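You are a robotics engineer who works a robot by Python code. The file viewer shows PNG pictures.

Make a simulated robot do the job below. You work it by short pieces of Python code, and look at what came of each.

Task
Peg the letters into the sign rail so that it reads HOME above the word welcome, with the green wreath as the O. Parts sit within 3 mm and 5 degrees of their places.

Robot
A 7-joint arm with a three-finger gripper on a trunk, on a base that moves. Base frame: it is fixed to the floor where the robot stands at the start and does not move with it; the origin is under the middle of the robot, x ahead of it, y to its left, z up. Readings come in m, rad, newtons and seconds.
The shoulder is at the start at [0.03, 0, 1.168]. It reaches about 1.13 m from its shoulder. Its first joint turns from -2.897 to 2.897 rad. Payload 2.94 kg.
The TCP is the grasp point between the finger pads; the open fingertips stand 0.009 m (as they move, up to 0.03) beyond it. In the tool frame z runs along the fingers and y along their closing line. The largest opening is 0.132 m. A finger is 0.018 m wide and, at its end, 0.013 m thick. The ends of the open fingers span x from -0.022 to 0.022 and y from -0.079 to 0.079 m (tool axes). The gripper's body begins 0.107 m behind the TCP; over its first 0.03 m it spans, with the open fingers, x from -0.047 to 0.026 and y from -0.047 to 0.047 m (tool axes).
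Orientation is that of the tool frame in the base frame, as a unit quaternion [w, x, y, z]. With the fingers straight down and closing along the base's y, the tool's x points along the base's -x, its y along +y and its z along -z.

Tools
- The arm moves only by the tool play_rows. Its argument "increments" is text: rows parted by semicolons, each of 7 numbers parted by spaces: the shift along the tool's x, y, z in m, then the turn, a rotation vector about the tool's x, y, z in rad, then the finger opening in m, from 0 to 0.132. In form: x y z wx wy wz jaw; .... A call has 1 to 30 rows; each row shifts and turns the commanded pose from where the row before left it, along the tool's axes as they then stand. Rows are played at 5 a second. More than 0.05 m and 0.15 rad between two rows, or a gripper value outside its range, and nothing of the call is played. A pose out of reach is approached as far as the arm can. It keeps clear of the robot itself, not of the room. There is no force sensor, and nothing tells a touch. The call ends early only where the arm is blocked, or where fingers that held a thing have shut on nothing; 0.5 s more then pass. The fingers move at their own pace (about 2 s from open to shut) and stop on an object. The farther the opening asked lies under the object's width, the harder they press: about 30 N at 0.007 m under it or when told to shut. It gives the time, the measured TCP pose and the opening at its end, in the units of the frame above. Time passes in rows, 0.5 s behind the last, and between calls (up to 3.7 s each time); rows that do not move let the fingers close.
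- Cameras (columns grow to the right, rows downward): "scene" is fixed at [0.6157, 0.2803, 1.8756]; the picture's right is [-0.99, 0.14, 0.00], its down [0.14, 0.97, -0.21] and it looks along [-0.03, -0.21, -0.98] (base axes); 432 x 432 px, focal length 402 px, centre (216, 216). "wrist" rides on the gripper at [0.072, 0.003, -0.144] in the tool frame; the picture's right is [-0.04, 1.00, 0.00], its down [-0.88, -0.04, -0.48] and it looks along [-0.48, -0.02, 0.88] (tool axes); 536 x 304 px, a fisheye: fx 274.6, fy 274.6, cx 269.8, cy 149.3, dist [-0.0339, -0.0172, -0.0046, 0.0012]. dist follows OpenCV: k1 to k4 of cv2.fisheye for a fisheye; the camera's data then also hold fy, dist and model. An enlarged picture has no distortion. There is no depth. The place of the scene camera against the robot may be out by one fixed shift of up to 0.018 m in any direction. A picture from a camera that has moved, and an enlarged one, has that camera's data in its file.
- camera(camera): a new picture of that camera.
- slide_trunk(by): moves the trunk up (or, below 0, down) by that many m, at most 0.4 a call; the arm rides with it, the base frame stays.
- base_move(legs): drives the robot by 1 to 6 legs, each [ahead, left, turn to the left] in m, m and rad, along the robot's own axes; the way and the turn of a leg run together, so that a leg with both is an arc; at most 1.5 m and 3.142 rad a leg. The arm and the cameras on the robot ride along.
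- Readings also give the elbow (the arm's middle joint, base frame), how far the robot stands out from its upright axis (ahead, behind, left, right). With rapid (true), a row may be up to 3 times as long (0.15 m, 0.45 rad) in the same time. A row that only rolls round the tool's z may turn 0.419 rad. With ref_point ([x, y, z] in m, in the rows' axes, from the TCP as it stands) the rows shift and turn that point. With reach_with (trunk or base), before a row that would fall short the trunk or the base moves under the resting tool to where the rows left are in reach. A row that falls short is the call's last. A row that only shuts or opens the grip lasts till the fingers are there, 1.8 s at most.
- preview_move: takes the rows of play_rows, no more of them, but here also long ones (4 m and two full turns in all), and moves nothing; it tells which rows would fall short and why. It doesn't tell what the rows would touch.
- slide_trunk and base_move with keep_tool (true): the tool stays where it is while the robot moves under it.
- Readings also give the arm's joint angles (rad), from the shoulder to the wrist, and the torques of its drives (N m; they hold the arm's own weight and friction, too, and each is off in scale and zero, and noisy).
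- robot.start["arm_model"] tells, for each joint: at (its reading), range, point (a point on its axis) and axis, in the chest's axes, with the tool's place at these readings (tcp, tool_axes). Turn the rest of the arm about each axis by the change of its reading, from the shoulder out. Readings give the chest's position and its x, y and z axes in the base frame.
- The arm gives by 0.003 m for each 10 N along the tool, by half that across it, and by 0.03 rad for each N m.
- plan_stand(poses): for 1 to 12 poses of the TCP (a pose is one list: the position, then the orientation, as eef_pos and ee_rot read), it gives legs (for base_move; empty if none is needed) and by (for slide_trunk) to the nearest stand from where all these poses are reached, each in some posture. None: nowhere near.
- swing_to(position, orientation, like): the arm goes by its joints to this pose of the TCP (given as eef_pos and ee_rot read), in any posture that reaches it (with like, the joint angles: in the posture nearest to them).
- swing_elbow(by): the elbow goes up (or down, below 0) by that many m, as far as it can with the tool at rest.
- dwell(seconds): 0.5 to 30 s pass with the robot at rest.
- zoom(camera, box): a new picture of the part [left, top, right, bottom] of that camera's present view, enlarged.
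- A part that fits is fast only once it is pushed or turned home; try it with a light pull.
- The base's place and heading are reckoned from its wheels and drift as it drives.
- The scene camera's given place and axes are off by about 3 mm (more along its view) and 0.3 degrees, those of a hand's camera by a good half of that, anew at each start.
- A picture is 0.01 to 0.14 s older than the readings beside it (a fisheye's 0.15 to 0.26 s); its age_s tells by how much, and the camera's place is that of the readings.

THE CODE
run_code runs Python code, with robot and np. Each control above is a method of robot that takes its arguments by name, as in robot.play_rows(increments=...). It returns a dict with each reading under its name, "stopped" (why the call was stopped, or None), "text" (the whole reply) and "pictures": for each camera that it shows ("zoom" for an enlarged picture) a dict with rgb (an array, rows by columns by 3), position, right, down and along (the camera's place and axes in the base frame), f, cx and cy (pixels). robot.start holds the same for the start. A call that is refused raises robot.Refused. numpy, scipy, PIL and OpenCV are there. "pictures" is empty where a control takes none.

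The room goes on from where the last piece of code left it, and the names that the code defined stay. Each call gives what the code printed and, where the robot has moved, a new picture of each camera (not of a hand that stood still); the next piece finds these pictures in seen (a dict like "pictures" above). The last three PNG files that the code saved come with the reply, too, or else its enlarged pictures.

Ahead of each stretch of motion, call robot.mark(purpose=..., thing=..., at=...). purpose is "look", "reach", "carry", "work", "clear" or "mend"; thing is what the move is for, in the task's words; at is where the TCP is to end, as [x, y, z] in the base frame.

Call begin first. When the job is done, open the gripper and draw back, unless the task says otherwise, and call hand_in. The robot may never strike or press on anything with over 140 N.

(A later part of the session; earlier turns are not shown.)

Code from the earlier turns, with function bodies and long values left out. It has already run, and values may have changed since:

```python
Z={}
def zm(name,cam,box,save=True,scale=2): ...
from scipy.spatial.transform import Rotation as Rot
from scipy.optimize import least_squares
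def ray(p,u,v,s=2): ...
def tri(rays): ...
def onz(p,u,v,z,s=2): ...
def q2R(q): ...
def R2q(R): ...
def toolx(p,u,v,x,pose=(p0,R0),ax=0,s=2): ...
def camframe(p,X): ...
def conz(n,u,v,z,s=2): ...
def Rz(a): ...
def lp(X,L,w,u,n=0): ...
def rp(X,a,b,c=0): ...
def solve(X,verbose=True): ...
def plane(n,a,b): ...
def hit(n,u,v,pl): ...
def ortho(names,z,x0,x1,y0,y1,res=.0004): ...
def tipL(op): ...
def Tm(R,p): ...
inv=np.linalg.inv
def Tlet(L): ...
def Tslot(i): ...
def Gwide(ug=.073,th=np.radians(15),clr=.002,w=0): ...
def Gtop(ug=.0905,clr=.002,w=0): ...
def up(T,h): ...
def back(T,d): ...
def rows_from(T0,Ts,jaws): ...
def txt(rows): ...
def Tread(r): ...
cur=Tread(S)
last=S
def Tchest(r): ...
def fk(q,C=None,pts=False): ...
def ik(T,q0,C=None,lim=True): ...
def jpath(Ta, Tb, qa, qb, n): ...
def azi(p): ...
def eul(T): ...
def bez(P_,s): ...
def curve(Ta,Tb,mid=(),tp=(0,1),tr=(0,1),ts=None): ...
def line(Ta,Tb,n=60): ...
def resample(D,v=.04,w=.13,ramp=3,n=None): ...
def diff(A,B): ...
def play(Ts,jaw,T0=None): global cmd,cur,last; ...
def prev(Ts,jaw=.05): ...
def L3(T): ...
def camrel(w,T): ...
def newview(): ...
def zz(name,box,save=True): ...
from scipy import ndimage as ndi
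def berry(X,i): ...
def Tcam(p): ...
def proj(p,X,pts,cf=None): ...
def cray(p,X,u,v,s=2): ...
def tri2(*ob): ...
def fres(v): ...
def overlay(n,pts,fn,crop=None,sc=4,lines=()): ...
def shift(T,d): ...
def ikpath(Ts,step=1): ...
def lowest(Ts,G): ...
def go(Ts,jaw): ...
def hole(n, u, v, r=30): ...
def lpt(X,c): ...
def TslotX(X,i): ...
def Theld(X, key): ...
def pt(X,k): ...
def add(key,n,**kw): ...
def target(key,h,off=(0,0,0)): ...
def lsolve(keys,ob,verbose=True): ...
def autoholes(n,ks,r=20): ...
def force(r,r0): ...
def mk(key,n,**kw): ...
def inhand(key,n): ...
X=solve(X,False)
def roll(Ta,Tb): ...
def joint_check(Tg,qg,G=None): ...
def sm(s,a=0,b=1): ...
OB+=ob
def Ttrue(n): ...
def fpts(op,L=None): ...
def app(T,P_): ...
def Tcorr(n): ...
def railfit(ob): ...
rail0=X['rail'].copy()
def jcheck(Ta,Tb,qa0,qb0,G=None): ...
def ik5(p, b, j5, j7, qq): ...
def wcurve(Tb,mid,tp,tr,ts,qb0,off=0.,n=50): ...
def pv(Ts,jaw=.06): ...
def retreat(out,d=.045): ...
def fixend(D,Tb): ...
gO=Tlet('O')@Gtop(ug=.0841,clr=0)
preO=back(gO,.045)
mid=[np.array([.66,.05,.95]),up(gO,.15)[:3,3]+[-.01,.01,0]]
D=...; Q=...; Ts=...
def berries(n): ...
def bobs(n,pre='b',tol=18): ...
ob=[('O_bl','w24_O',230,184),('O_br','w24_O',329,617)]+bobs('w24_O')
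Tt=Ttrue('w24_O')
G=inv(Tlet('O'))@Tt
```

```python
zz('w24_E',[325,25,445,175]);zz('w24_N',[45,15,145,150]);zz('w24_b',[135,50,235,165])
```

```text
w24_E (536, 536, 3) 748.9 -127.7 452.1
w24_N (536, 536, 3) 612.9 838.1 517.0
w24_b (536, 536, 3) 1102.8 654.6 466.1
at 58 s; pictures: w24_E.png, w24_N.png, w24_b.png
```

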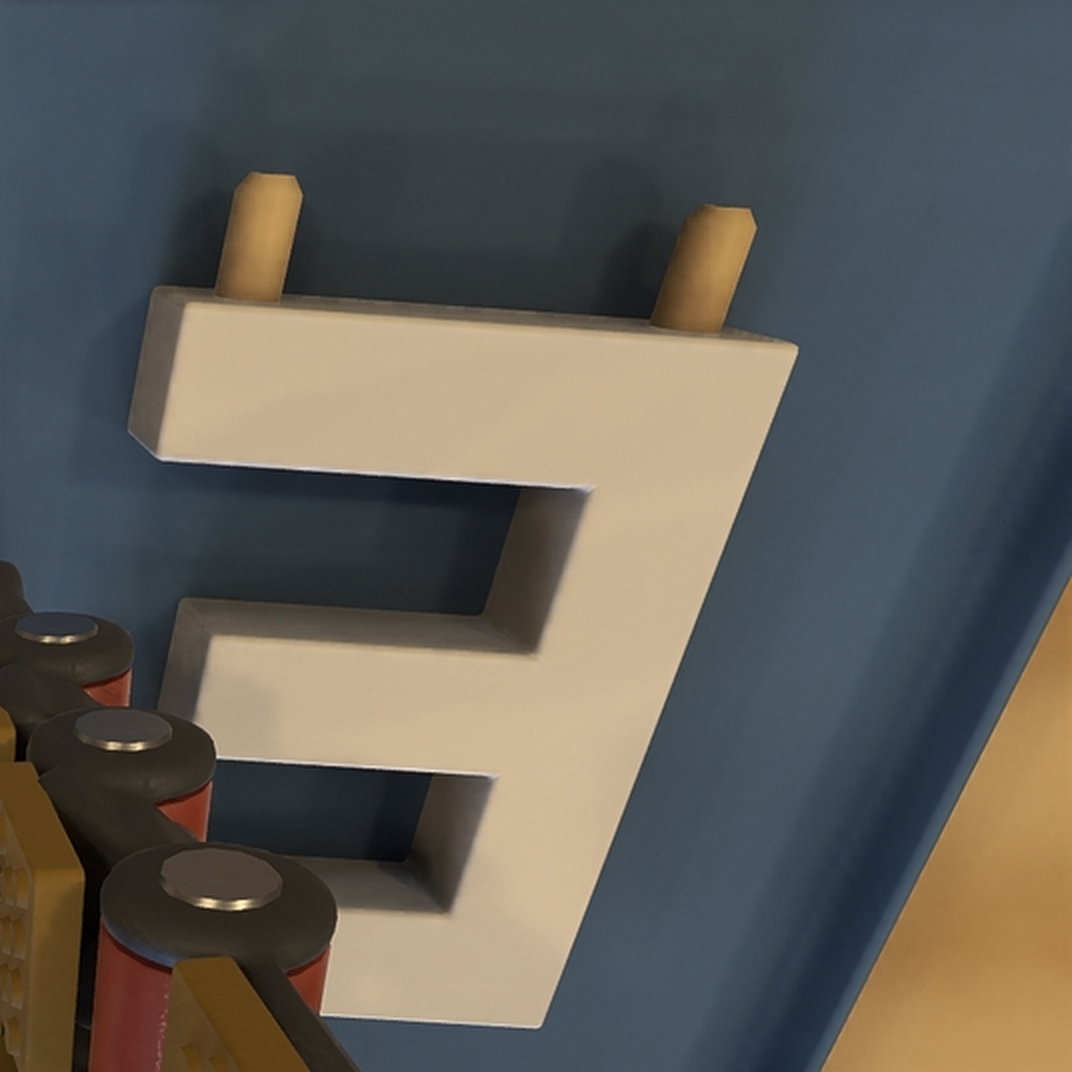

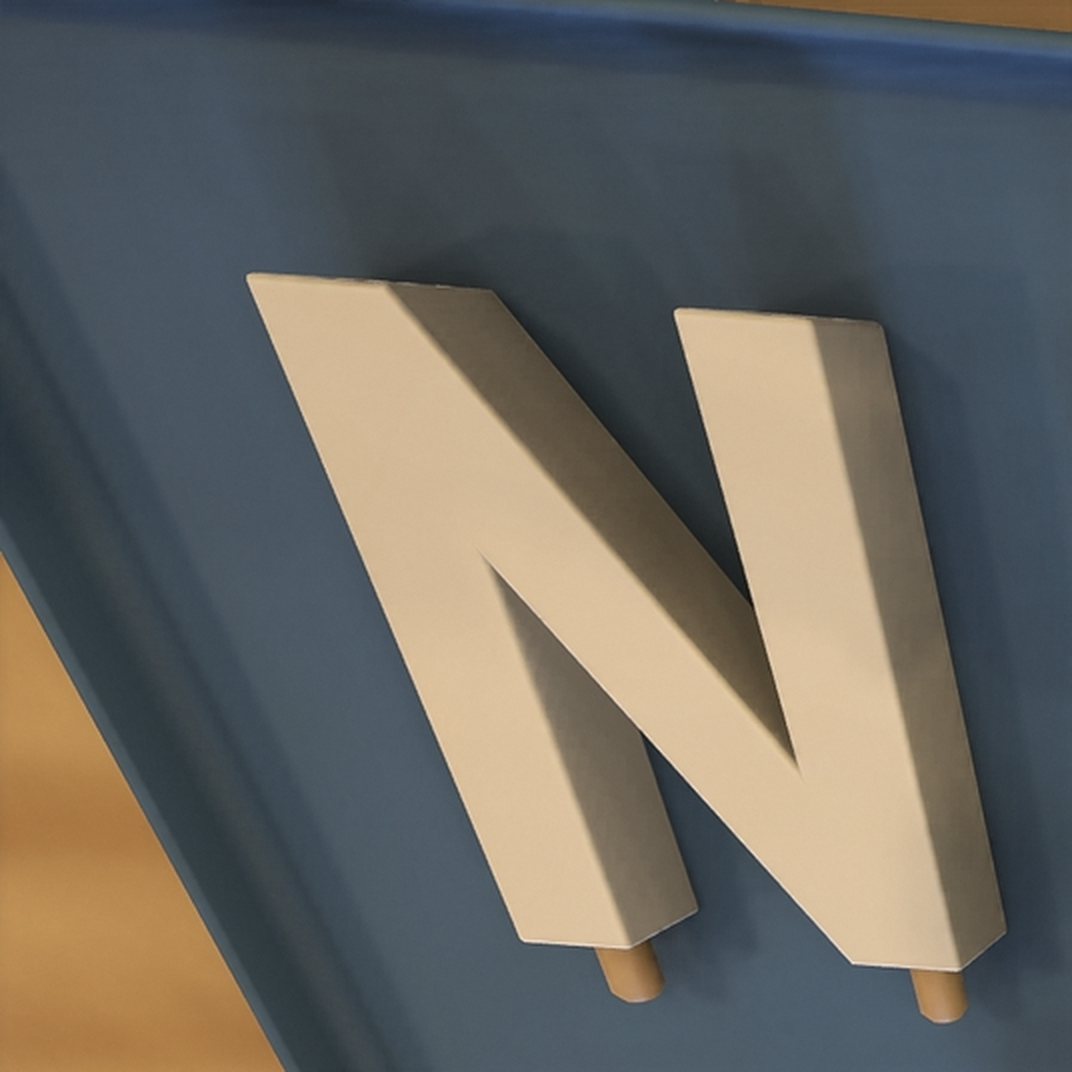

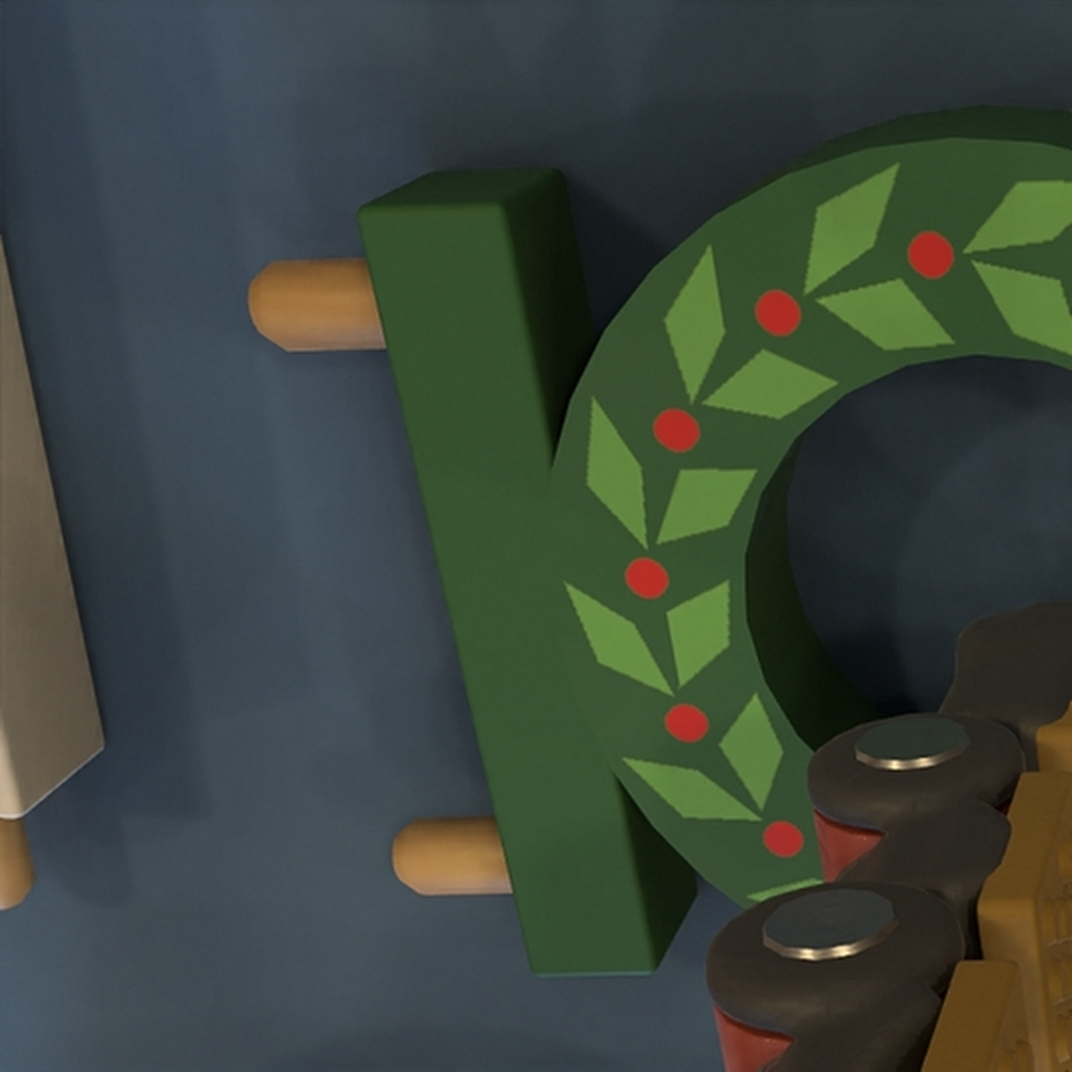

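```python
X['ring2']=np.array([0.,.0002])
def berry(X,i):
    uc,rb,ph=X['ring'];a=ph+i*2*np.pi/14;return np.array([X['ring2'][0]+rb*np.cos(a),uc+rb*np.sin(a),X['ring2'][1]])
OB+=bobs('w24_O')+bobs('w24_b',tol=30)+[('O_bl','w24_b',357,208),('O_br','w24_b',533,976),('O_bl_','w24_b',434,171),('O_pl','w24_b',281,305.5),('O_pr','w24_b',420,856),
('E_bl','w24_E',800,347),('E_br','w24_E',185,302),('E_br_','w24_E',154,286),('E_tl','w24_E',541,1029),('E_pr','w24_E',268.5,191.5),('E_pl','w24_E',722,224.5),
('N_tl','w24_N',245,275),('N_tr','w24_N',813,319),('N_bl','w24_N',522,942),('N_br','w24_N',958,970),('N_br_','w24_N',1006,931)]
rail1=X['rail'].copy();X['rail']=rail0.copy()
keep={k:X.pop(k) for k in list(X) if k in('v12','qH12','v17','v18','v19','qM19','v20','qM20')}
VPRI=np.array([.0025]*3+[.004]*3)
X=solve(X);rail0=X['rail'].copy()
zz('s24_r1',[100,230,190,320],False);zz('s24_r2',[115,305,205,395],False)
railfit(autoholes('s24_r1',['h7','h8'],16)+autoholes('s24_r2',['h3','h4'],16))
Tt=Ttrue('w24_O');G=inv(Tlet('O'))@Tt;print(G,app(G,fpts(.0326))[:6])
overlay('s24_g',app(Tt,fpts(.0326)),'o.png',[200,150,620,570],4)
```

```text
12 berries
6 berries
Traceback (most recent call last):
  File "code61", line 11, in <module>
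    X=solve(X);rail0=X['rail'].copy()
  File "code10", line 72, in solve
    s=least_squares(res,np.concatenate([X[k] for k in keys]),x_scale=.01,loss='soft_l1',f_scale=2)
  File "code10", line 64, in res
    r+=list((proj(Z[n],Y,pt(Y,k),cf[n])[0]-[(u+.5)/2,(vv+.5)/2])/.5)
             ~~~~^^^^^^^^^^^^^^^^^^^^^^
  File "code18", line 6, in proj
    c=(np.atleast_2d(pts)-o)@Rc;k=X['sf' if p['cam']=='scene' else 'wf']
       ~~~~~~~~~~~~~~~~~~^~
TypeError: unsupported operand type(s) for -: 'NoneType' and 'float'
at 58 s; pictures: none, as the robot has not moved
```

```python
_pt3=pt
def pt(X,k):
    if k[:2]=='O_': return lp(X,'O',*lpt(X,k[2:]))
    return _pt3(X,k)
X=solve(X);rail0=X['rail'].copy()
zz('s24_r1',[100,230,190,320],False);zz('s24_r2',[115,305,205,395],False)
railfit(autoholes('s24_r1',['h7','h8'],16)+autoholes('s24_r2',['h3','h4'],16))
Tt=Ttrue('w24_O');G=inv(Tlet('O'))@Tt;print(G,app(G,fpts(.0326))[:6])
overlay('s24_g',app(Tt,fpts(.0326)),'o.png',[200,150,620,570],4)
```

```text
sT [-0.0081  0.0094 -0.0067] +- [0.0019 0.0016 0.0039]
sR [ 0.0038 -0.0021 -0.0001] +- [0.0014 0.002  0.0015]
wT [-0.001   0.0001  0.0041] +- [0.0009 0.0009 0.0012]
wR [-0.0016 -0.0024  0.001 ] +- [0.0016 0.0016 0.0014]
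zt [0.7811] +- [0.0013]
dim [0.0754 0.0995 0.0195 0.0173] +- [0.0002 0.0002 0.0001 0.0001]
rdim [0.0878 0.0559 0.379  0.0796 0.0346] +- [0.0002 0.0001 0.0009 0.0003 0.0002]
H [ 0.5938 -0.3064 -1.5304] +- [0.0008 0.001  0.0017]
M [ 0.6401 -0.0808  1.7975] +- [0.0008 0.0009 0.0019]
E [ 0.827  -0.3625  1.6877] +- [0.001  0.0012 0.0018]
N [ 0.7164 -0.1235 -1.4623] +- [0.0008 0.0009 0.0019]
L [ 0.5969 -0.4113 -1.4615] +- [0.0009 0.0011 0.0022]
rail [ 0.7867  0.2807  0.7972 -1.4615] +- [0.0011 0.0012 0.0013 0.0016]
v0 [-0.0011  0.0006  0.0012 -0.0001 -0.0003  0.0006] +- [0.0012 0.0011 0.0013 0.0015 0.0018 0.0014]
O [ 0.7487 -0.203  -2.9295] +- [0.0009 0.0009 0.0023]
v1 [ 0.0007  0.0008 -0.0019  0.0022 -0.004   0.0017] +- [0.0011 0.0011 0.001  0.0017 0.0018 0.0015]
ring [0.0517 0.0328 0.0902] +- [0.0001 0.0001 0.0018]
wf [ 0.0041 -0.0015  0.0009] +- [0.0028 0.0012 0.002 ]
sf [-0.0052  0.0016 -0.0007] +- [0.0033 0.0026 0.0022]
v2 [ 0.0011  0.0002  0.0014 -0.0014  0.0005  0.0006] +- [0.0011 0.0011 0.001  0.0032 0.0033 0.0017]
v3 [-0.0004  0.0002 -0.0016 -0.0006  0.0014 -0.0031] +- [0.0011 0.0011 0.001  0.0031 0.0032 0.0017]
v5 [-0.0007 -0.0006  0.0003  0.0034 -0.0007  0.0003] +- [0.0012 0.0013 0.0011 0.0016 0.0023 0.002 ]
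peg [0.0124] +- [0.0001]
qH5 [-0.0008  0.034  -0.0012  0.0039  0.0026  0.0015] +- [0.0001 0.0001 0.0002 0.0024 0.0021 0.001 ]
v6 [ 0.0005 -0.0001 -0.     -0.0007  0.0007  0.0001] +- [0.0012 0.0013 0.0011 0.0016 0.0027 0.002 ]
qH6 [-0.0007  0.0161 -0.0006  0.0026  0.0035  0.0035] +- [0.0001 0.0001 0.0002 0.0024 0.002  0.001 ]
v7 [ 0.0011 -0.0001  0.0009  0.0008  0.0011 -0.002 ] +- [0.0012 0.0013 0.0012 0.0018 0.0025 0.0027]
qH7 [ 0.0003  0.0003 -0.0001  0.002  -0.0028 -0.0016] +- [0.0001 0.0001 0.0002 0.0025 0.0023 0.0014]
v16 [-0.0007  0.0021 -0.003   0.0003 -0.0001 -0.0019] +- [0.0012 0.0015 0.001  0.0034 0.0035 0.0019]
v24 [ 0.0001  0.0016 -0.0003  0.0019  0.0033  0.0011] +- [0.0013 0.0016 0.001  0.0016 0.0022 0.0015]
ring2 [-0.      0.0007] +- [0.0001 0.0001]
rms 0.7709505392396472
('L_bl', 'w_rim2', 872, 401) [-2.3191 -2.1587]
('E_tr', 'w1_EO', 364, 277) [-0.9716  3.1993]
('r_bl', 'w5_a', 771, 331) [-2.2704 -0.4757]
('qH7:tr2', 's7_g', 336, 421) [-1.0217  2.266 ]
('qH7:br2', 's7_g', 397, 365) [0.4669 2.4895]
('O_bl_', 'w24_b', 434, 171) [-4.7215  1.1898]
('O_pl', 'w24_b', 281, 305.5) [ 2.9564 -0.2139]
('N_tr', 'w24_N', 813, 319) [-3.355   1.1769]
s24_r1 (432, 432, 3) 1931.1 556.8 -67.2
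s24_r2 (432, 432, 3) 1931.1 484.8 -427.2
h7 s24_r1 [ 0.1579 -0.0726]
h8 s24_r1 [-0.2495 -0.0945]
h3 s24_r2 [ 1.0663 -0.2995]
h4 s24_r2 [ 0.9256 -0.2709]
rail moved [-0.2001 -0.0368  0.      1.5731] rms 0.033727502338702864
[[-0.9999 -0.0141  0.0032 -0.0008]
 [-0.0141  0.9999 -0.008   0.0827]
 [-0.0031 -0.008  -1.      0.0522]
 [ 0.      0.      0.      1.    ]] [[-0.0094  0.0654  0.0256]
 [ 0.0086  0.0656  0.0257]
 [-0.0229  0.0992  0.0253]
 [-0.0049  0.0995  0.0254]
 [ 0.0031  0.0996  0.0254]
 [ 0.0211  0.0998  0.0254]]
at 58 s; pictures: o.png
```

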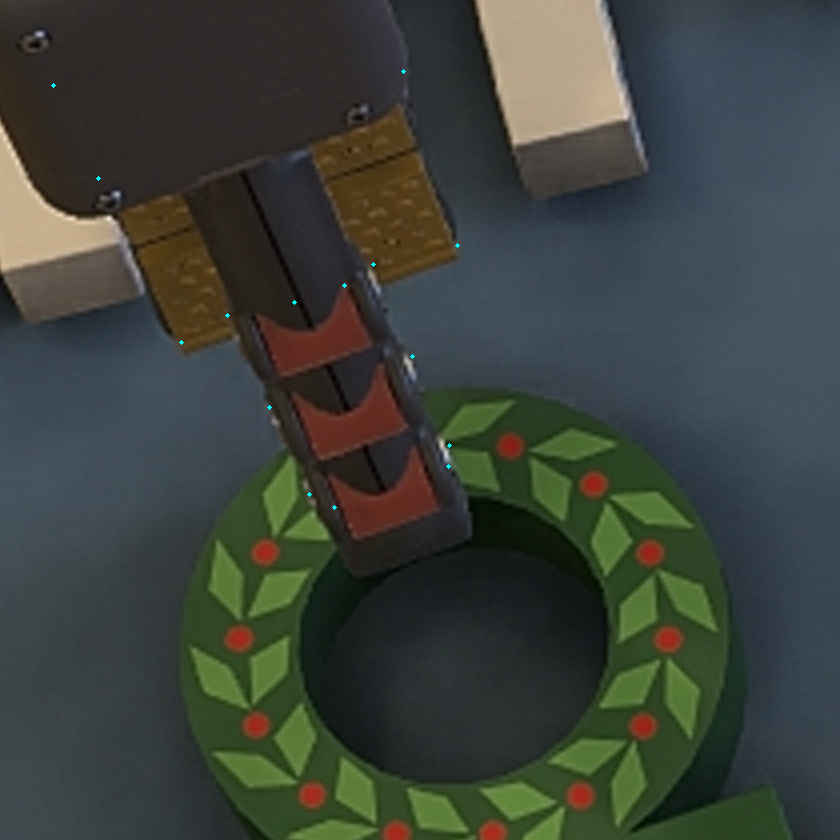

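```python
Gd=Gtop(ug=.0842);Gd[2,3]=.0128
T=cur@inv(G)@Gd;print(diff(T,cur))
r=go(resample(line(cur,T),v=.014,ramp=2)+[T],.032)
newview();zz('w25_O',[110,40,320,240]);zz('s25_g',[95,75,185,165],False)
X['v25']=X['v24'].copy();lsolve(['v25'],bobs('w25_O'))
Tt=Ttrue('w25_O');G=inv(Tlet('O'))@Tt;print(G,app(G,fpts(.0326))[:6])
overlay('s25_g',app(Tt,fpts(.0326)),'o.png',[200,200,620,620],4)
```

```text
[ -0.29  -1.56 -39.4   -0.41  -0.27  -0.81]
6 every row is in reach
time: 59.6
eef_pos: [0.7677, -0.2851, 0.7982]
ee_rot: [0.001, 0.995, 0.104, 0.001]
opening: 0.0326
joint angles: [0.37, 0.986, 0.553, 0.588, 0.002, 1.004, 2.562]
joint torques: [-2.01, -42.41, -25.47, -11.26, -0.03, 0.09, -0.02]
elbow: [0.4126, -0.1499, 1.2578]
joints allow a turn about the tool's z of: [0.349, -5.585]
trunk travel left (down, up): [-0.232, 0.308]
robot x, y, heading: [-0.0008, 0.0009, -0.001]
stands out: [0.863, 0.27, 0.271, 0.342]
chest position: [0.0087, -0.0013, 1.167]
chest axes: [[1.0, 0.0, -0.0067], [0.0, 1.0, 0.0015], [0.0067, -0.0015, 1.0]]
stopped None | read-cmd mm/deg [ 0.59  1.86 -0.8  -0.15  0.1  -0.12]
w25_O (536, 536, 3) 580.4 421.3 295.4
s25_g (432, 432, 3) 1931.1 580.8 676.8
11 berries
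v25 [-0.0001  0.003   0.0005 -0.0001  0.0011  0.0003] +- [0.0001 0.0001 0.0003 0.0031 0.0035 0.0015]
rms 0.22981992278173025
[[-1.      0.0037 -0.0007 -0.0012]
 [ 0.0037  1.      0.0015  0.0823]
 [ 0.0007  0.0015 -1.      0.0155]
 [ 0.      0.      0.      1.    ]] [[-0.0103  0.0654 -0.0112]
 [ 0.0077  0.0653 -0.0112]
 [-0.0232  0.0995 -0.0112]
 [-0.0052  0.0994 -0.0112]
 [ 0.0028  0.0994 -0.0112]
 [ 0.0208  0.0993 -0.0112]]
at 60 s; pictures: scene, wrist, w25_O.png, o.png
```

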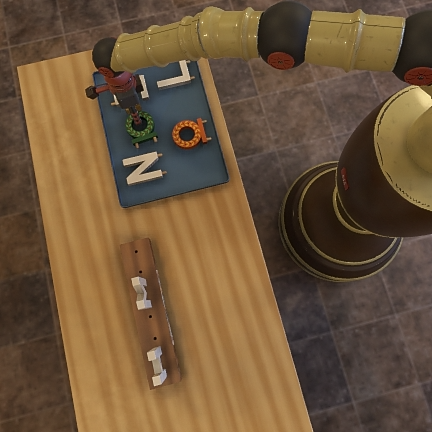

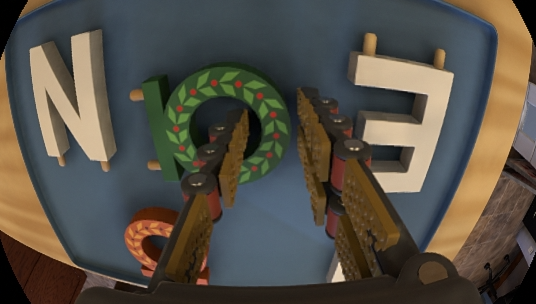

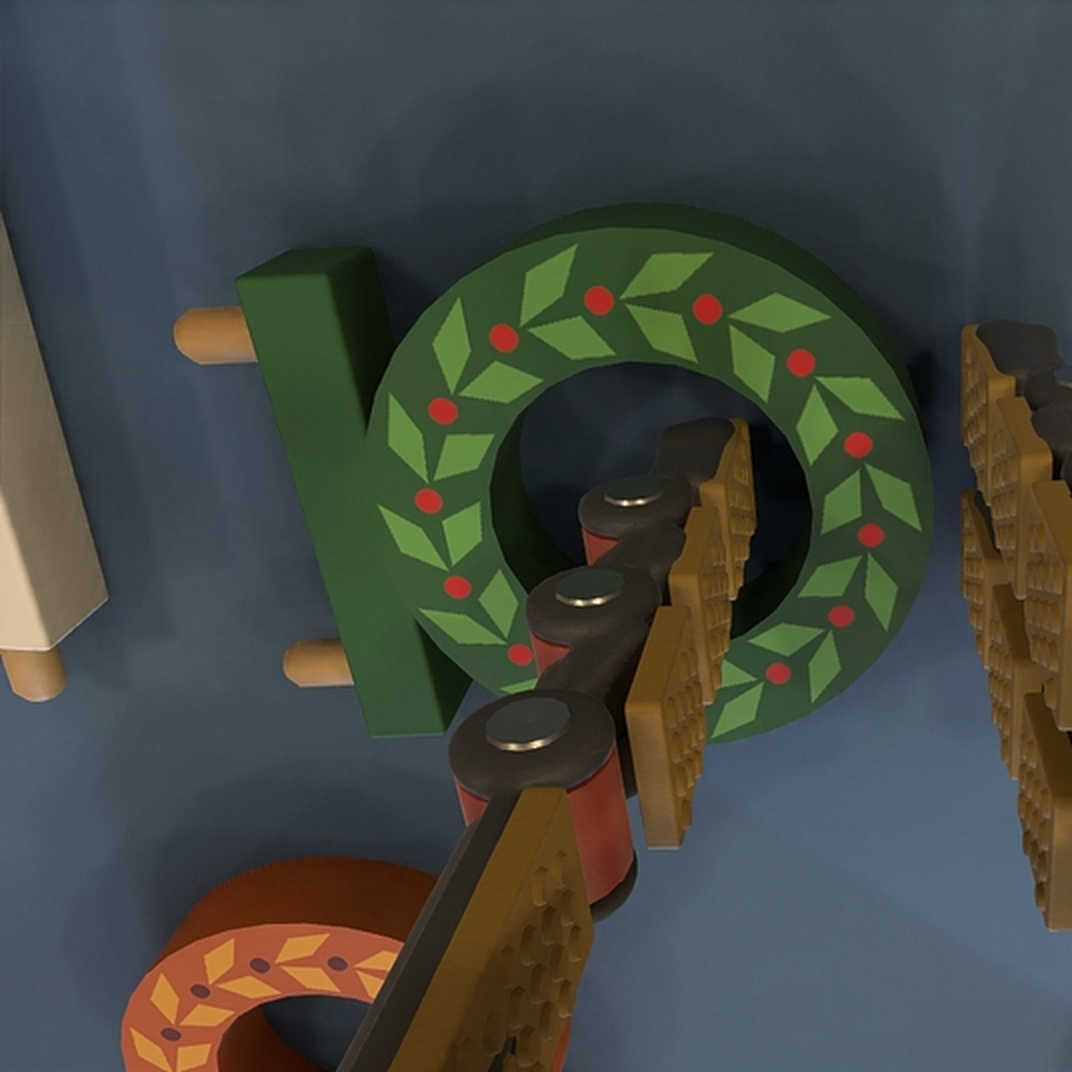

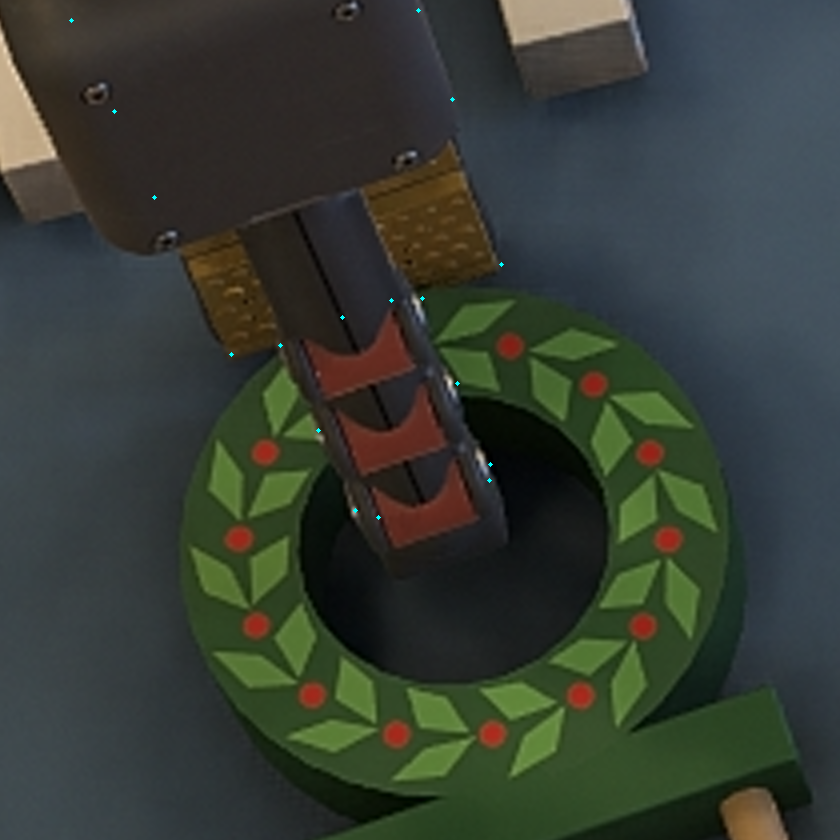

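```python
T=shift(cur,Tlet('O')[:3,:3]@np.array([.0008,.001,-.0017]))
r=play([T,T],[.032,.0122])
newview();zz('w26_O',[110,40,320,240]);zz('s26_g',[95,75,185,165])
X['v26']=X['v25'].copy();lsolve(['v26'],bobs('w26_O'))
Tt=Ttrue('w26_O');G=inv(Tlet('O'))@Tt;print(G,app(G,fpts(last['opening']))[:6])
```

```text
time: 61.2
eef_pos: [0.7677, -0.2866, 0.7963]
ee_rot: [0.0, 0.995, 0.104, 0.004]
opening: 0.0184
joint angles: [0.374, 0.983, 0.56, 0.593, 0.005, 0.993, 2.559]
joint torques: [-1.54, -41.73, -24.89, -10.51, 0.06, 0.11, -0.07]
elbow: [0.4132, -0.1508, 1.2539]
joints allow a turn about the tool's z of: [0.349, -5.411]
trunk travel left (down, up): [-0.232, 0.308]
robot x, y, heading: [-0.0008, 0.0009, -0.001]
stands out: [0.861, 0.27, 0.271, 0.343]
chest position: [0.0085, -0.0012, 1.167]
chest axes: [[1.0, 0.0, -0.0066], [0.0, 1.0, 0.0014], [0.0066, -0.0014, 1.0]]
stopped None | read-cmd mm/deg [ 0.57 -0.35 -0.2   0.15 -0.33  0.  ]
w26_O (536, 536, 3) 580.4 421.3 295.4
s26_g (432, 432, 3) 1931.1 580.8 676.8
11 berries
v26 [-0.001   0.0034 -0.0008  0.0006  0.0024  0.0172] +- [0.0001 0.0001 0.0003 0.0032 0.0035 0.0016]
rms 0.37374960530875595
[[-0.9999 -0.0133 -0.0045  0.    ]
 [-0.0133  0.9999  0.0005  0.0835]
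 [ 0.0045  0.0005 -1.      0.0118]
 [ 0.      0.      0.      1.    ]] [[-0.009   0.0735 -0.0141]
 [ 0.009   0.0737 -0.0141]
 [-0.0222  0.0931 -0.014 ]
 [-0.0042  0.0933 -0.0141]
 [ 0.0038  0.0934 -0.0141]
 [ 0.0218  0.0937 -0.0142]]
at 61 s; pictures: scene, wrist, w26_O.png, s26_g.png
```

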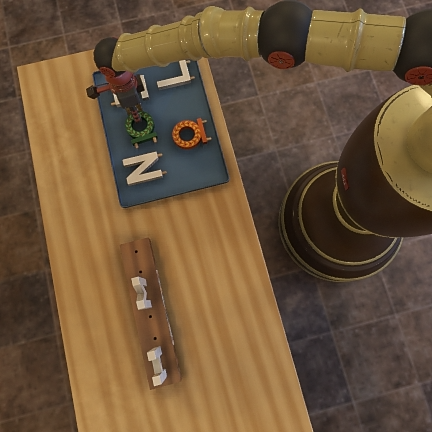

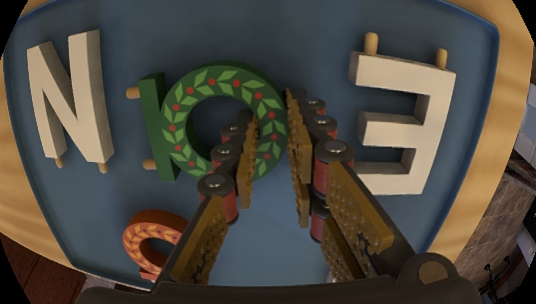

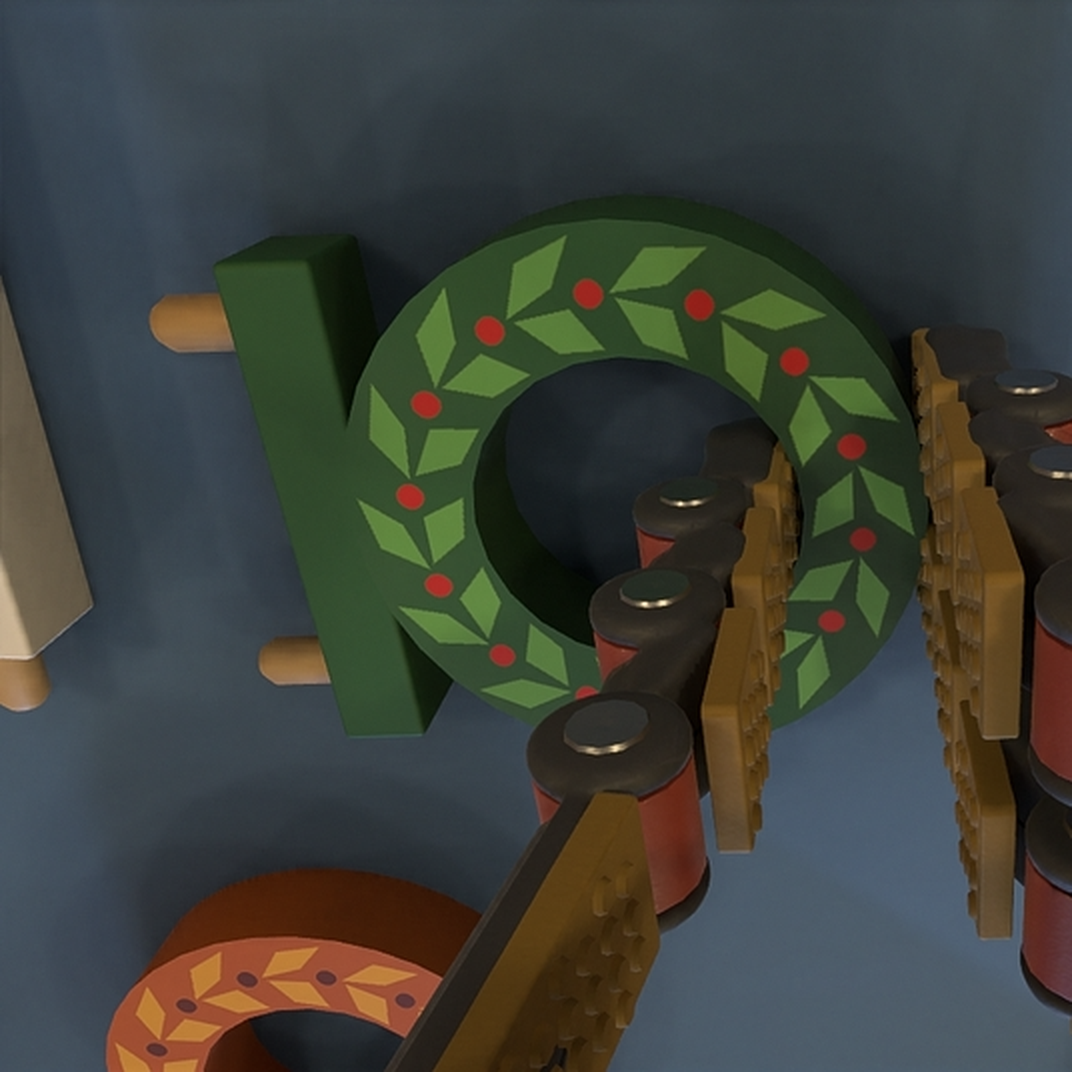

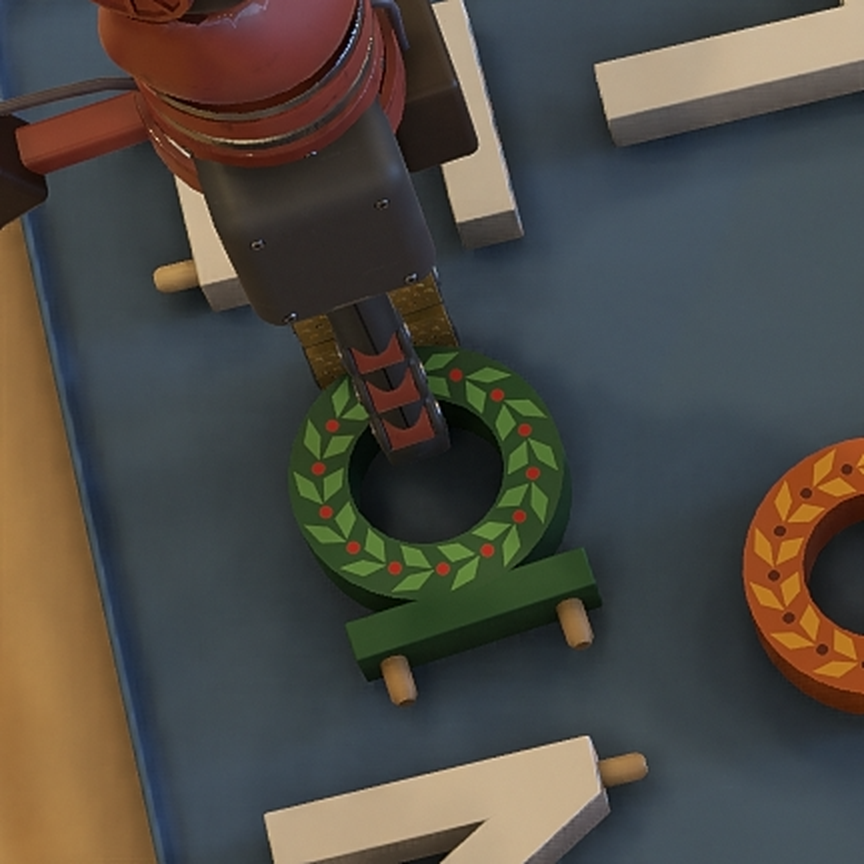

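```python
GO=inv(Tlet('O'))@Tcorr('w26_O');print(GO)
def boxdist(Pw,T,lo,hi):
    Pl=app(inv(T),Pw);return np.linalg.norm(np.maximum(0,np.maximum(lo-Pl,Pl-hi)),axis=1).min()
PP=np.array([[w,u,n] for w in np.linspace(-.043,.043,7) for u in np.linspace(-.015,.1,7) for n in(0,-.018)])
HP=np.array([[x,y,z] for x in(-.024,.024) for y in(-.04,.04) for z in(.03,-.03,-.08)]+[[x,y,z] for x in(-.05,.09) for y in(-.05,.05) for z in(-.11,-.17)]+[[x,y,-.3] for x in(-.05,.05) for y in(-.05,.05)])
def clearance(Ts,G,slots):
    out=[]
    for T in Ts:
        Pw=app(T,HP) if G is None else np.r_[app(T@inv(G),PP),app(T,HP)]
        dl=min(boxdist(Pw,TslotX(X,i),np.array([-.038,0,-.018]),np.array([.038,.1,0])) for i in slots)
        dr=boxdist(Pw,Tm(Rz(X['rail'][3]),X['rail'][:3]),np.array([-.19,-.04,-.04]),np.array([.19,.04,0]))
        out.append([dl,dr,Pw[:,2].min()-.781])
    return np.array(out)
hov=TslotX(X,1)@Tm(np.eye(3),[0,.032,.028])@GO
mid=[up(cur,.10)[:3,3],shift(cur,[-.03,0,.2])[:3,3],np.array([.64,.1,1.02]),shift(hov,[-.10,-.02,.08])[:3,3]]
for off in(-.2,.2,0):
    D,Q=wcurve(hov,mid,(.15,.88),(.15,.88),(.08,.3,.66,.92),np.array([-.57,.6,1.1,1.1,.48,-1.27,1.42]),off);D=fixend(D,hov)
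    Ts=resample(D,v=.045,w=.14,ramp=3);Ts.append(Ts[-1]);print(off,len(Ts),pv(Ts[:30],.012))
print(Q[::5]);print(np.c_[[T[:3,3] for T in Ts],clearance(Ts,GO,[0,2])])
```

```text
[[-0.9999 -0.0133 -0.0067 -0.0003]
 [-0.0133  0.9999  0.0003  0.0827]
 [ 0.0067  0.0004 -1.      0.0141]
 [ 0.      0.      0.      1.    ]]
-0.2 25 every row is in reach
0.2 25 every row is in reach
0 25 every row is in reach
[[ 0.374   0.983   0.56    0.593   0.005   0.993   2.559 ]
 [ 0.3715  0.8858  0.5734  0.6423  0.0049  1.0274  2.5591]
 [ 0.3507  0.7365  0.6283  0.738   0.0022  1.0051  2.5468]
 [ 0.2994  0.4532  0.784   0.9476  0.      0.7732  2.4501]
 [ 0.2103  0.1323  0.9686  1.2052  0.      0.3983  2.2843]
 [ 0.0818 -0.129   1.1466  1.4307  0.     -0.0531  2.0824]
 [-0.0735 -0.2483  1.3188  1.5309  0.     -0.5225  1.8757]
 [-0.2386 -0.1935  1.4719  1.4458  0.032  -0.9205  1.6864]
 [-0.4506 -0.0045  1.5444  1.2244  0.2799 -1.1605  1.4921]
 [-0.5854  0.2184  1.5046  1.0029  0.4935 -1.2057  1.3953]
 [-0.5871  0.4338  1.4223  0.8293  0.5019 -1.1701  1.3928]]
[[ 0.7675 -0.2866  0.8072  0.3807  0.2708 -0.006 ]
 [ 0.7663 -0.2855  0.8288  0.3797  0.2696  0.0157]
 [ 0.7619 -0.2791  0.8604  0.3731  0.2646  0.0472]
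 [ 0.7522 -0.258   0.8967  0.3517  0.2498  0.0803]
 [ 0.7416 -0.2295  0.9218  0.3241  0.2304  0.0967]
 [ 0.7329 -0.2024  0.9374  0.3004  0.2135  0.1033]
 [ 0.725  -0.1757  0.9491  0.2784  0.1986  0.106 ]
 [ 0.7177 -0.1488  0.9583  0.2582  0.1856  0.1066]
 [ 0.7108 -0.1215  0.9658  0.2393  0.1744  0.1059]
 [ 0.7043 -0.0939  0.972   0.2217  0.1652  0.1046]
 [ 0.6981 -0.0657  0.9769  0.205   0.1579  0.1029]
 [ 0.6923 -0.0369  0.9809  0.1891  0.1529  0.1012]
 [ 0.6868 -0.0072  0.984   0.1739  0.15    0.0996]
 [ 0.6818  0.0232  0.9861  0.1576  0.148   0.0984]
 [ 0.6772  0.0549  0.9872  0.1411  0.1421  0.0975]
 [ 0.6733  0.088   0.9874  0.1269  0.1319  0.0969]
 [ 0.6702  0.1237  0.9861  0.1169  0.121   0.0964]
 [ 0.6685  0.1657  0.9825  0.1045  0.1085  0.0952]
 [ 0.6698  0.2086  0.9759  0.0876  0.0955  0.0922]
 [ 0.6758  0.2502  0.9653  0.0722  0.0805  0.0852]
 [ 0.6898  0.2877  0.9488  0.0543  0.0586  0.0701]
 [ 0.7077  0.3084  0.9317  0.0343  0.0367  0.0528]
 [ 0.7229  0.3166  0.9186  0.0191  0.0236  0.0398]
 [ 0.7312  0.3189  0.9119  0.0121  0.017   0.0332]
 [ 0.7312  0.3189  0.9119  0.0121  0.017   0.0332]]
at 61 s; pictures: scene, wrist
```

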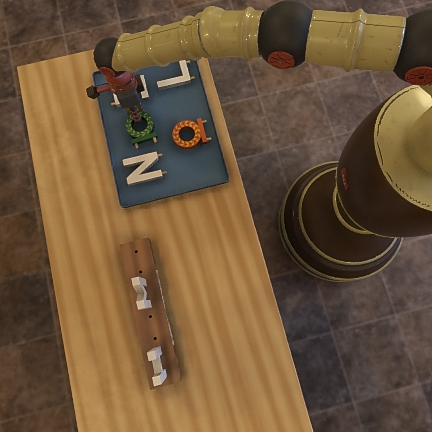

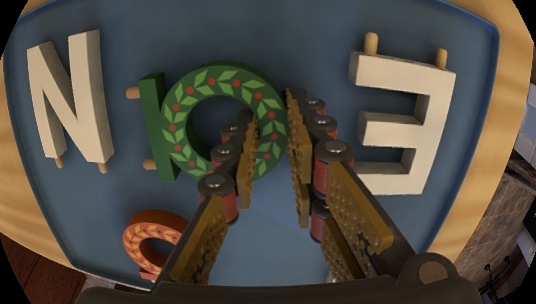

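```python
robot.mark(purpose='carry',thing='green wreath',at=L3(TslotX(X,1)@GO))
r=go(Ts,.0122)
newview();zz('w27_O',[110,40,320,240]);zz('w27_r',[70,40,200,220]);zz('s27_g',[120,283,200,363])
```

```text
25 every row is in reach
time: 67.5
eef_pos: [0.7317, 0.3187, 0.9101]
ee_rot: [0.475, 0.463, 0.535, 0.523]
opening: 0.0184
joint angles: [-0.583, 0.436, 1.428, 0.822, 0.508, -1.169, 1.335]
joint torques: [-1.85, -31.54, -21.59, -8.79, -0.54, -2.33, 0.01]
elbow: [0.2786, 0.1639, 1.2689]
joints allow a turn about the tool's z of: [1.745, -4.363]
trunk travel left (down, up): [-0.232, 0.308]
robot x, y, heading: [-0.0008, 0.0009, -0.001]
stands out: [0.762, 0.27, 0.395, 0.27]
chest position: [0.006, 0.0045, 1.1669]
chest axes: [[1.0, 0.0, -0.0047], [0.0, 1.0, -0.0033], [0.0047, 0.0033, 1.0]]
stopped None | read-cmd mm/deg [ 0.53 -0.24 -1.82 -0.62  0.03  0.15]
w27_O (536, 536, 3) 580.4 421.3 295.4
w27_r (536, 536, 3) 597.1 650.1 332.9
s27_g (432, 432, 3) 2172.5 518.4 -361.8
at 68 s; pictures: scene, wrist, w27_O.png, w27_r.png, s27_g.png
```

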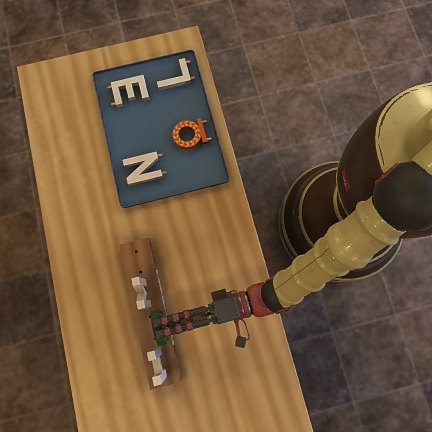

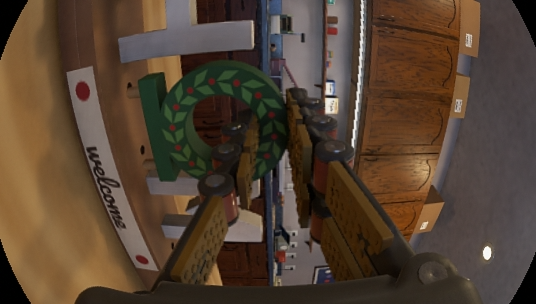

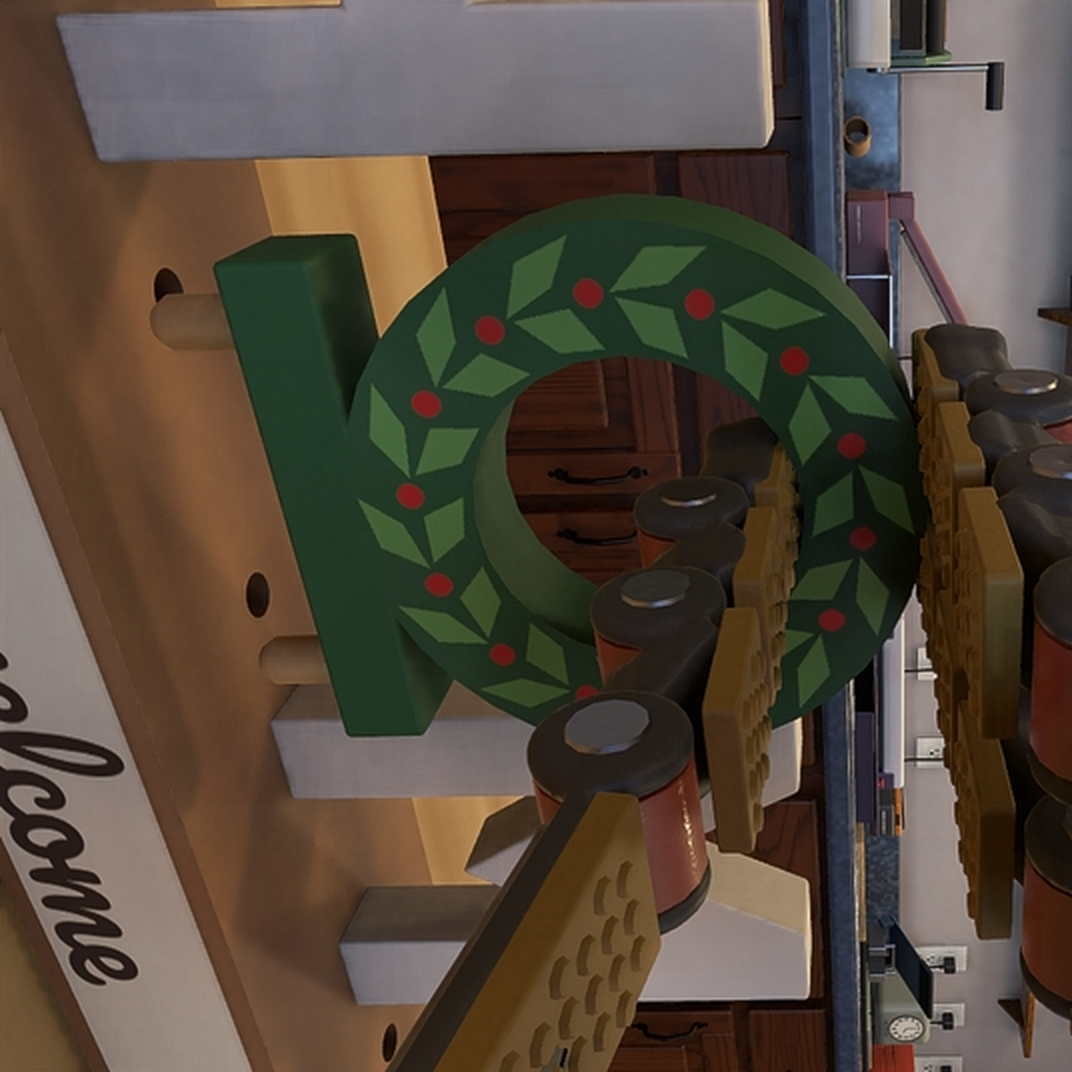

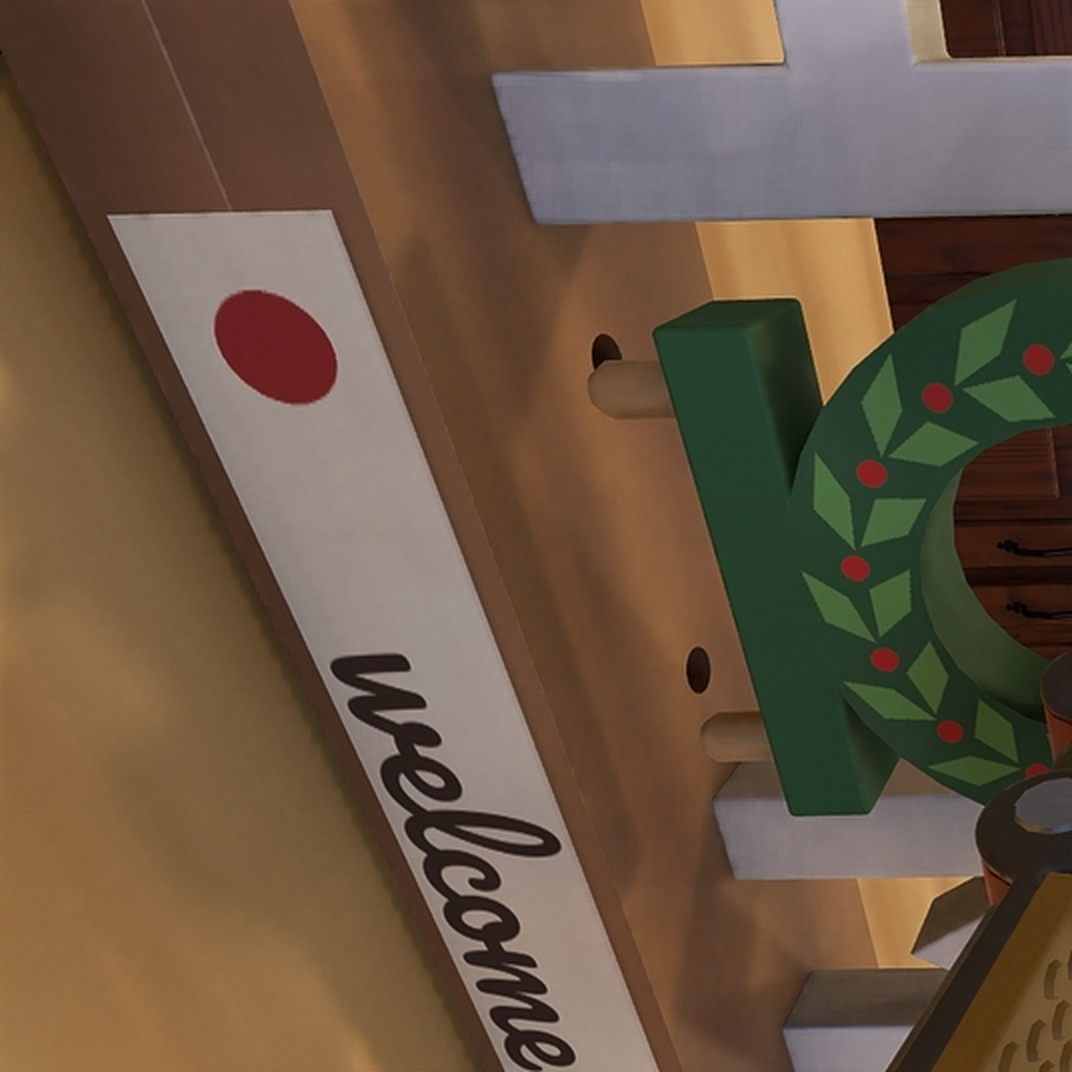

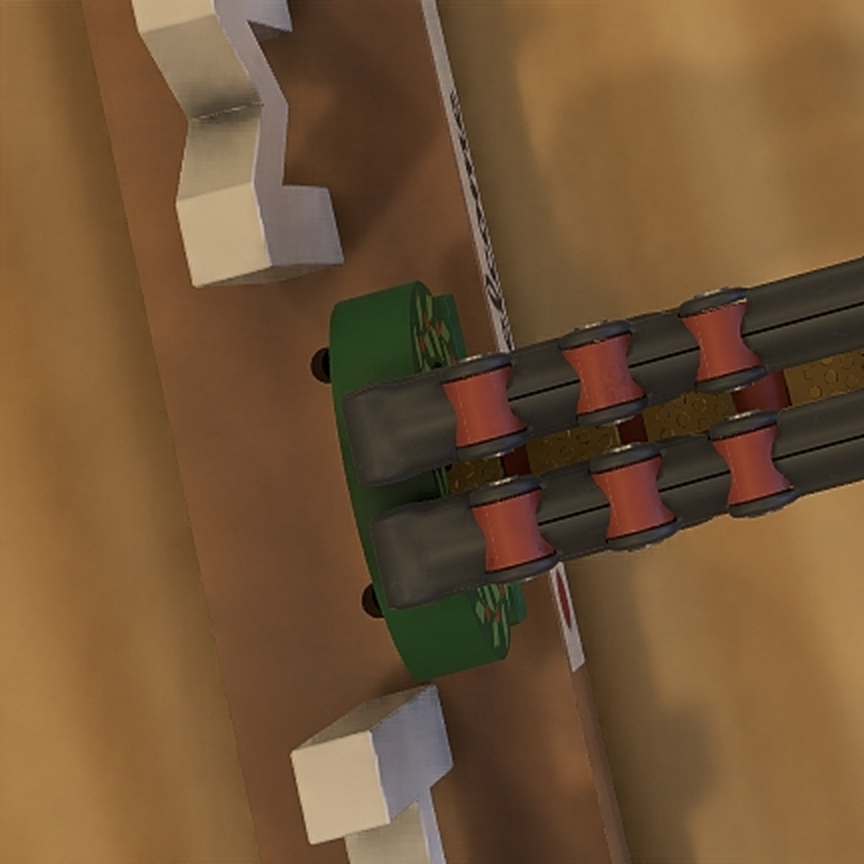

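```python
def standfit(key,ob):
    def res(v):
        Y=dict(X);Y[key]=np.array([v[0],0,v[1],0,v[2],0]);return np.concatenate([proj(Z[n],Y,pt(Y,k))[0]-[(u+.5)/2,(vv+.5)/2] for k,n,u,vv in ob])
    s=least_squares(res,np.zeros(3),x_scale=.01);X[key]=np.array([s.x[0],0,s.x[1],0,s.x[2],0]);print(key,X[key],s.fun.std())
standfit('qHs',mk('qHs','s15_g',tr=(315,329),tr_=(235,352),tl=(392,694),tl_=(311,717),br=(381,283),bl=(452,608)))
standfit('qMs',mk('qMs','s23_g',tr=(360,340),tr_=(283,362),tl=(432,677),tl_=(354,699),br=(439,368),bl=(507,673)))
X['v27']=np.zeros(6);X['qO27']=np.array([0,.032,.028,0,0,0.])
ob=mk('qHs','w27_O',br=(99,162),br2=(57,15),tr=(768,147))+mk('qMs','w27_O',bl=(271,722),br=(355,1004),tr=(809,998))+[('h4','w27_O',*hole('w27_O',257,595,18))]
lsolve(['v27'],ob)
Oo=dict(bl=(213,264),br=(347,737),pl=(172,321.5),pr=(278,660))
ob+=mk('qO27','w27_O',**Oo)+bobs('w27_O','qO27:y')+mk('qO27','s27_g',br=(454,294),bl=(528,619))
lsolve(['v27','qO27'],ob)
```

```text
qHs [ 0.0005  0.     -0.0003  0.     -0.0026  0.    ] 0.5521325008805522
qMs [0.0001 0.     0.0001 0.     0.0003 0.    ] 0.4754001321458994
v27 [-0.0009  0.0035 -0.0014 -0.0011 -0.0022 -0.0025] +- [0.0003 0.0002 0.0002 0.0009 0.0027 0.0019]
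rms 1.0910273913246757
('qMs:bl', 'w27_O', 271, 722) [-2.3109 -1.7913]
5 berries
v27 [-0.0012  0.0034 -0.0014 -0.0006 -0.0027 -0.0009] +- [0.0003 0.0002 0.0002 0.001  0.0028 0.0017]
qO27 [-0.0024  0.0282  0.0282 -0.0017  0.0052  0.0095] +- [0.0001 0.0001 0.0002 0.0057 0.0034 0.0024]
rms 1.0728552411588554
('qMs:bl', 'w27_O', 271, 722) [-2.3745 -2.1615]
('qO27:br', 's27_g', 454, 294) [-0.6987  2.936 ]
at 68 s; pictures: none, as the robot has not moved
```

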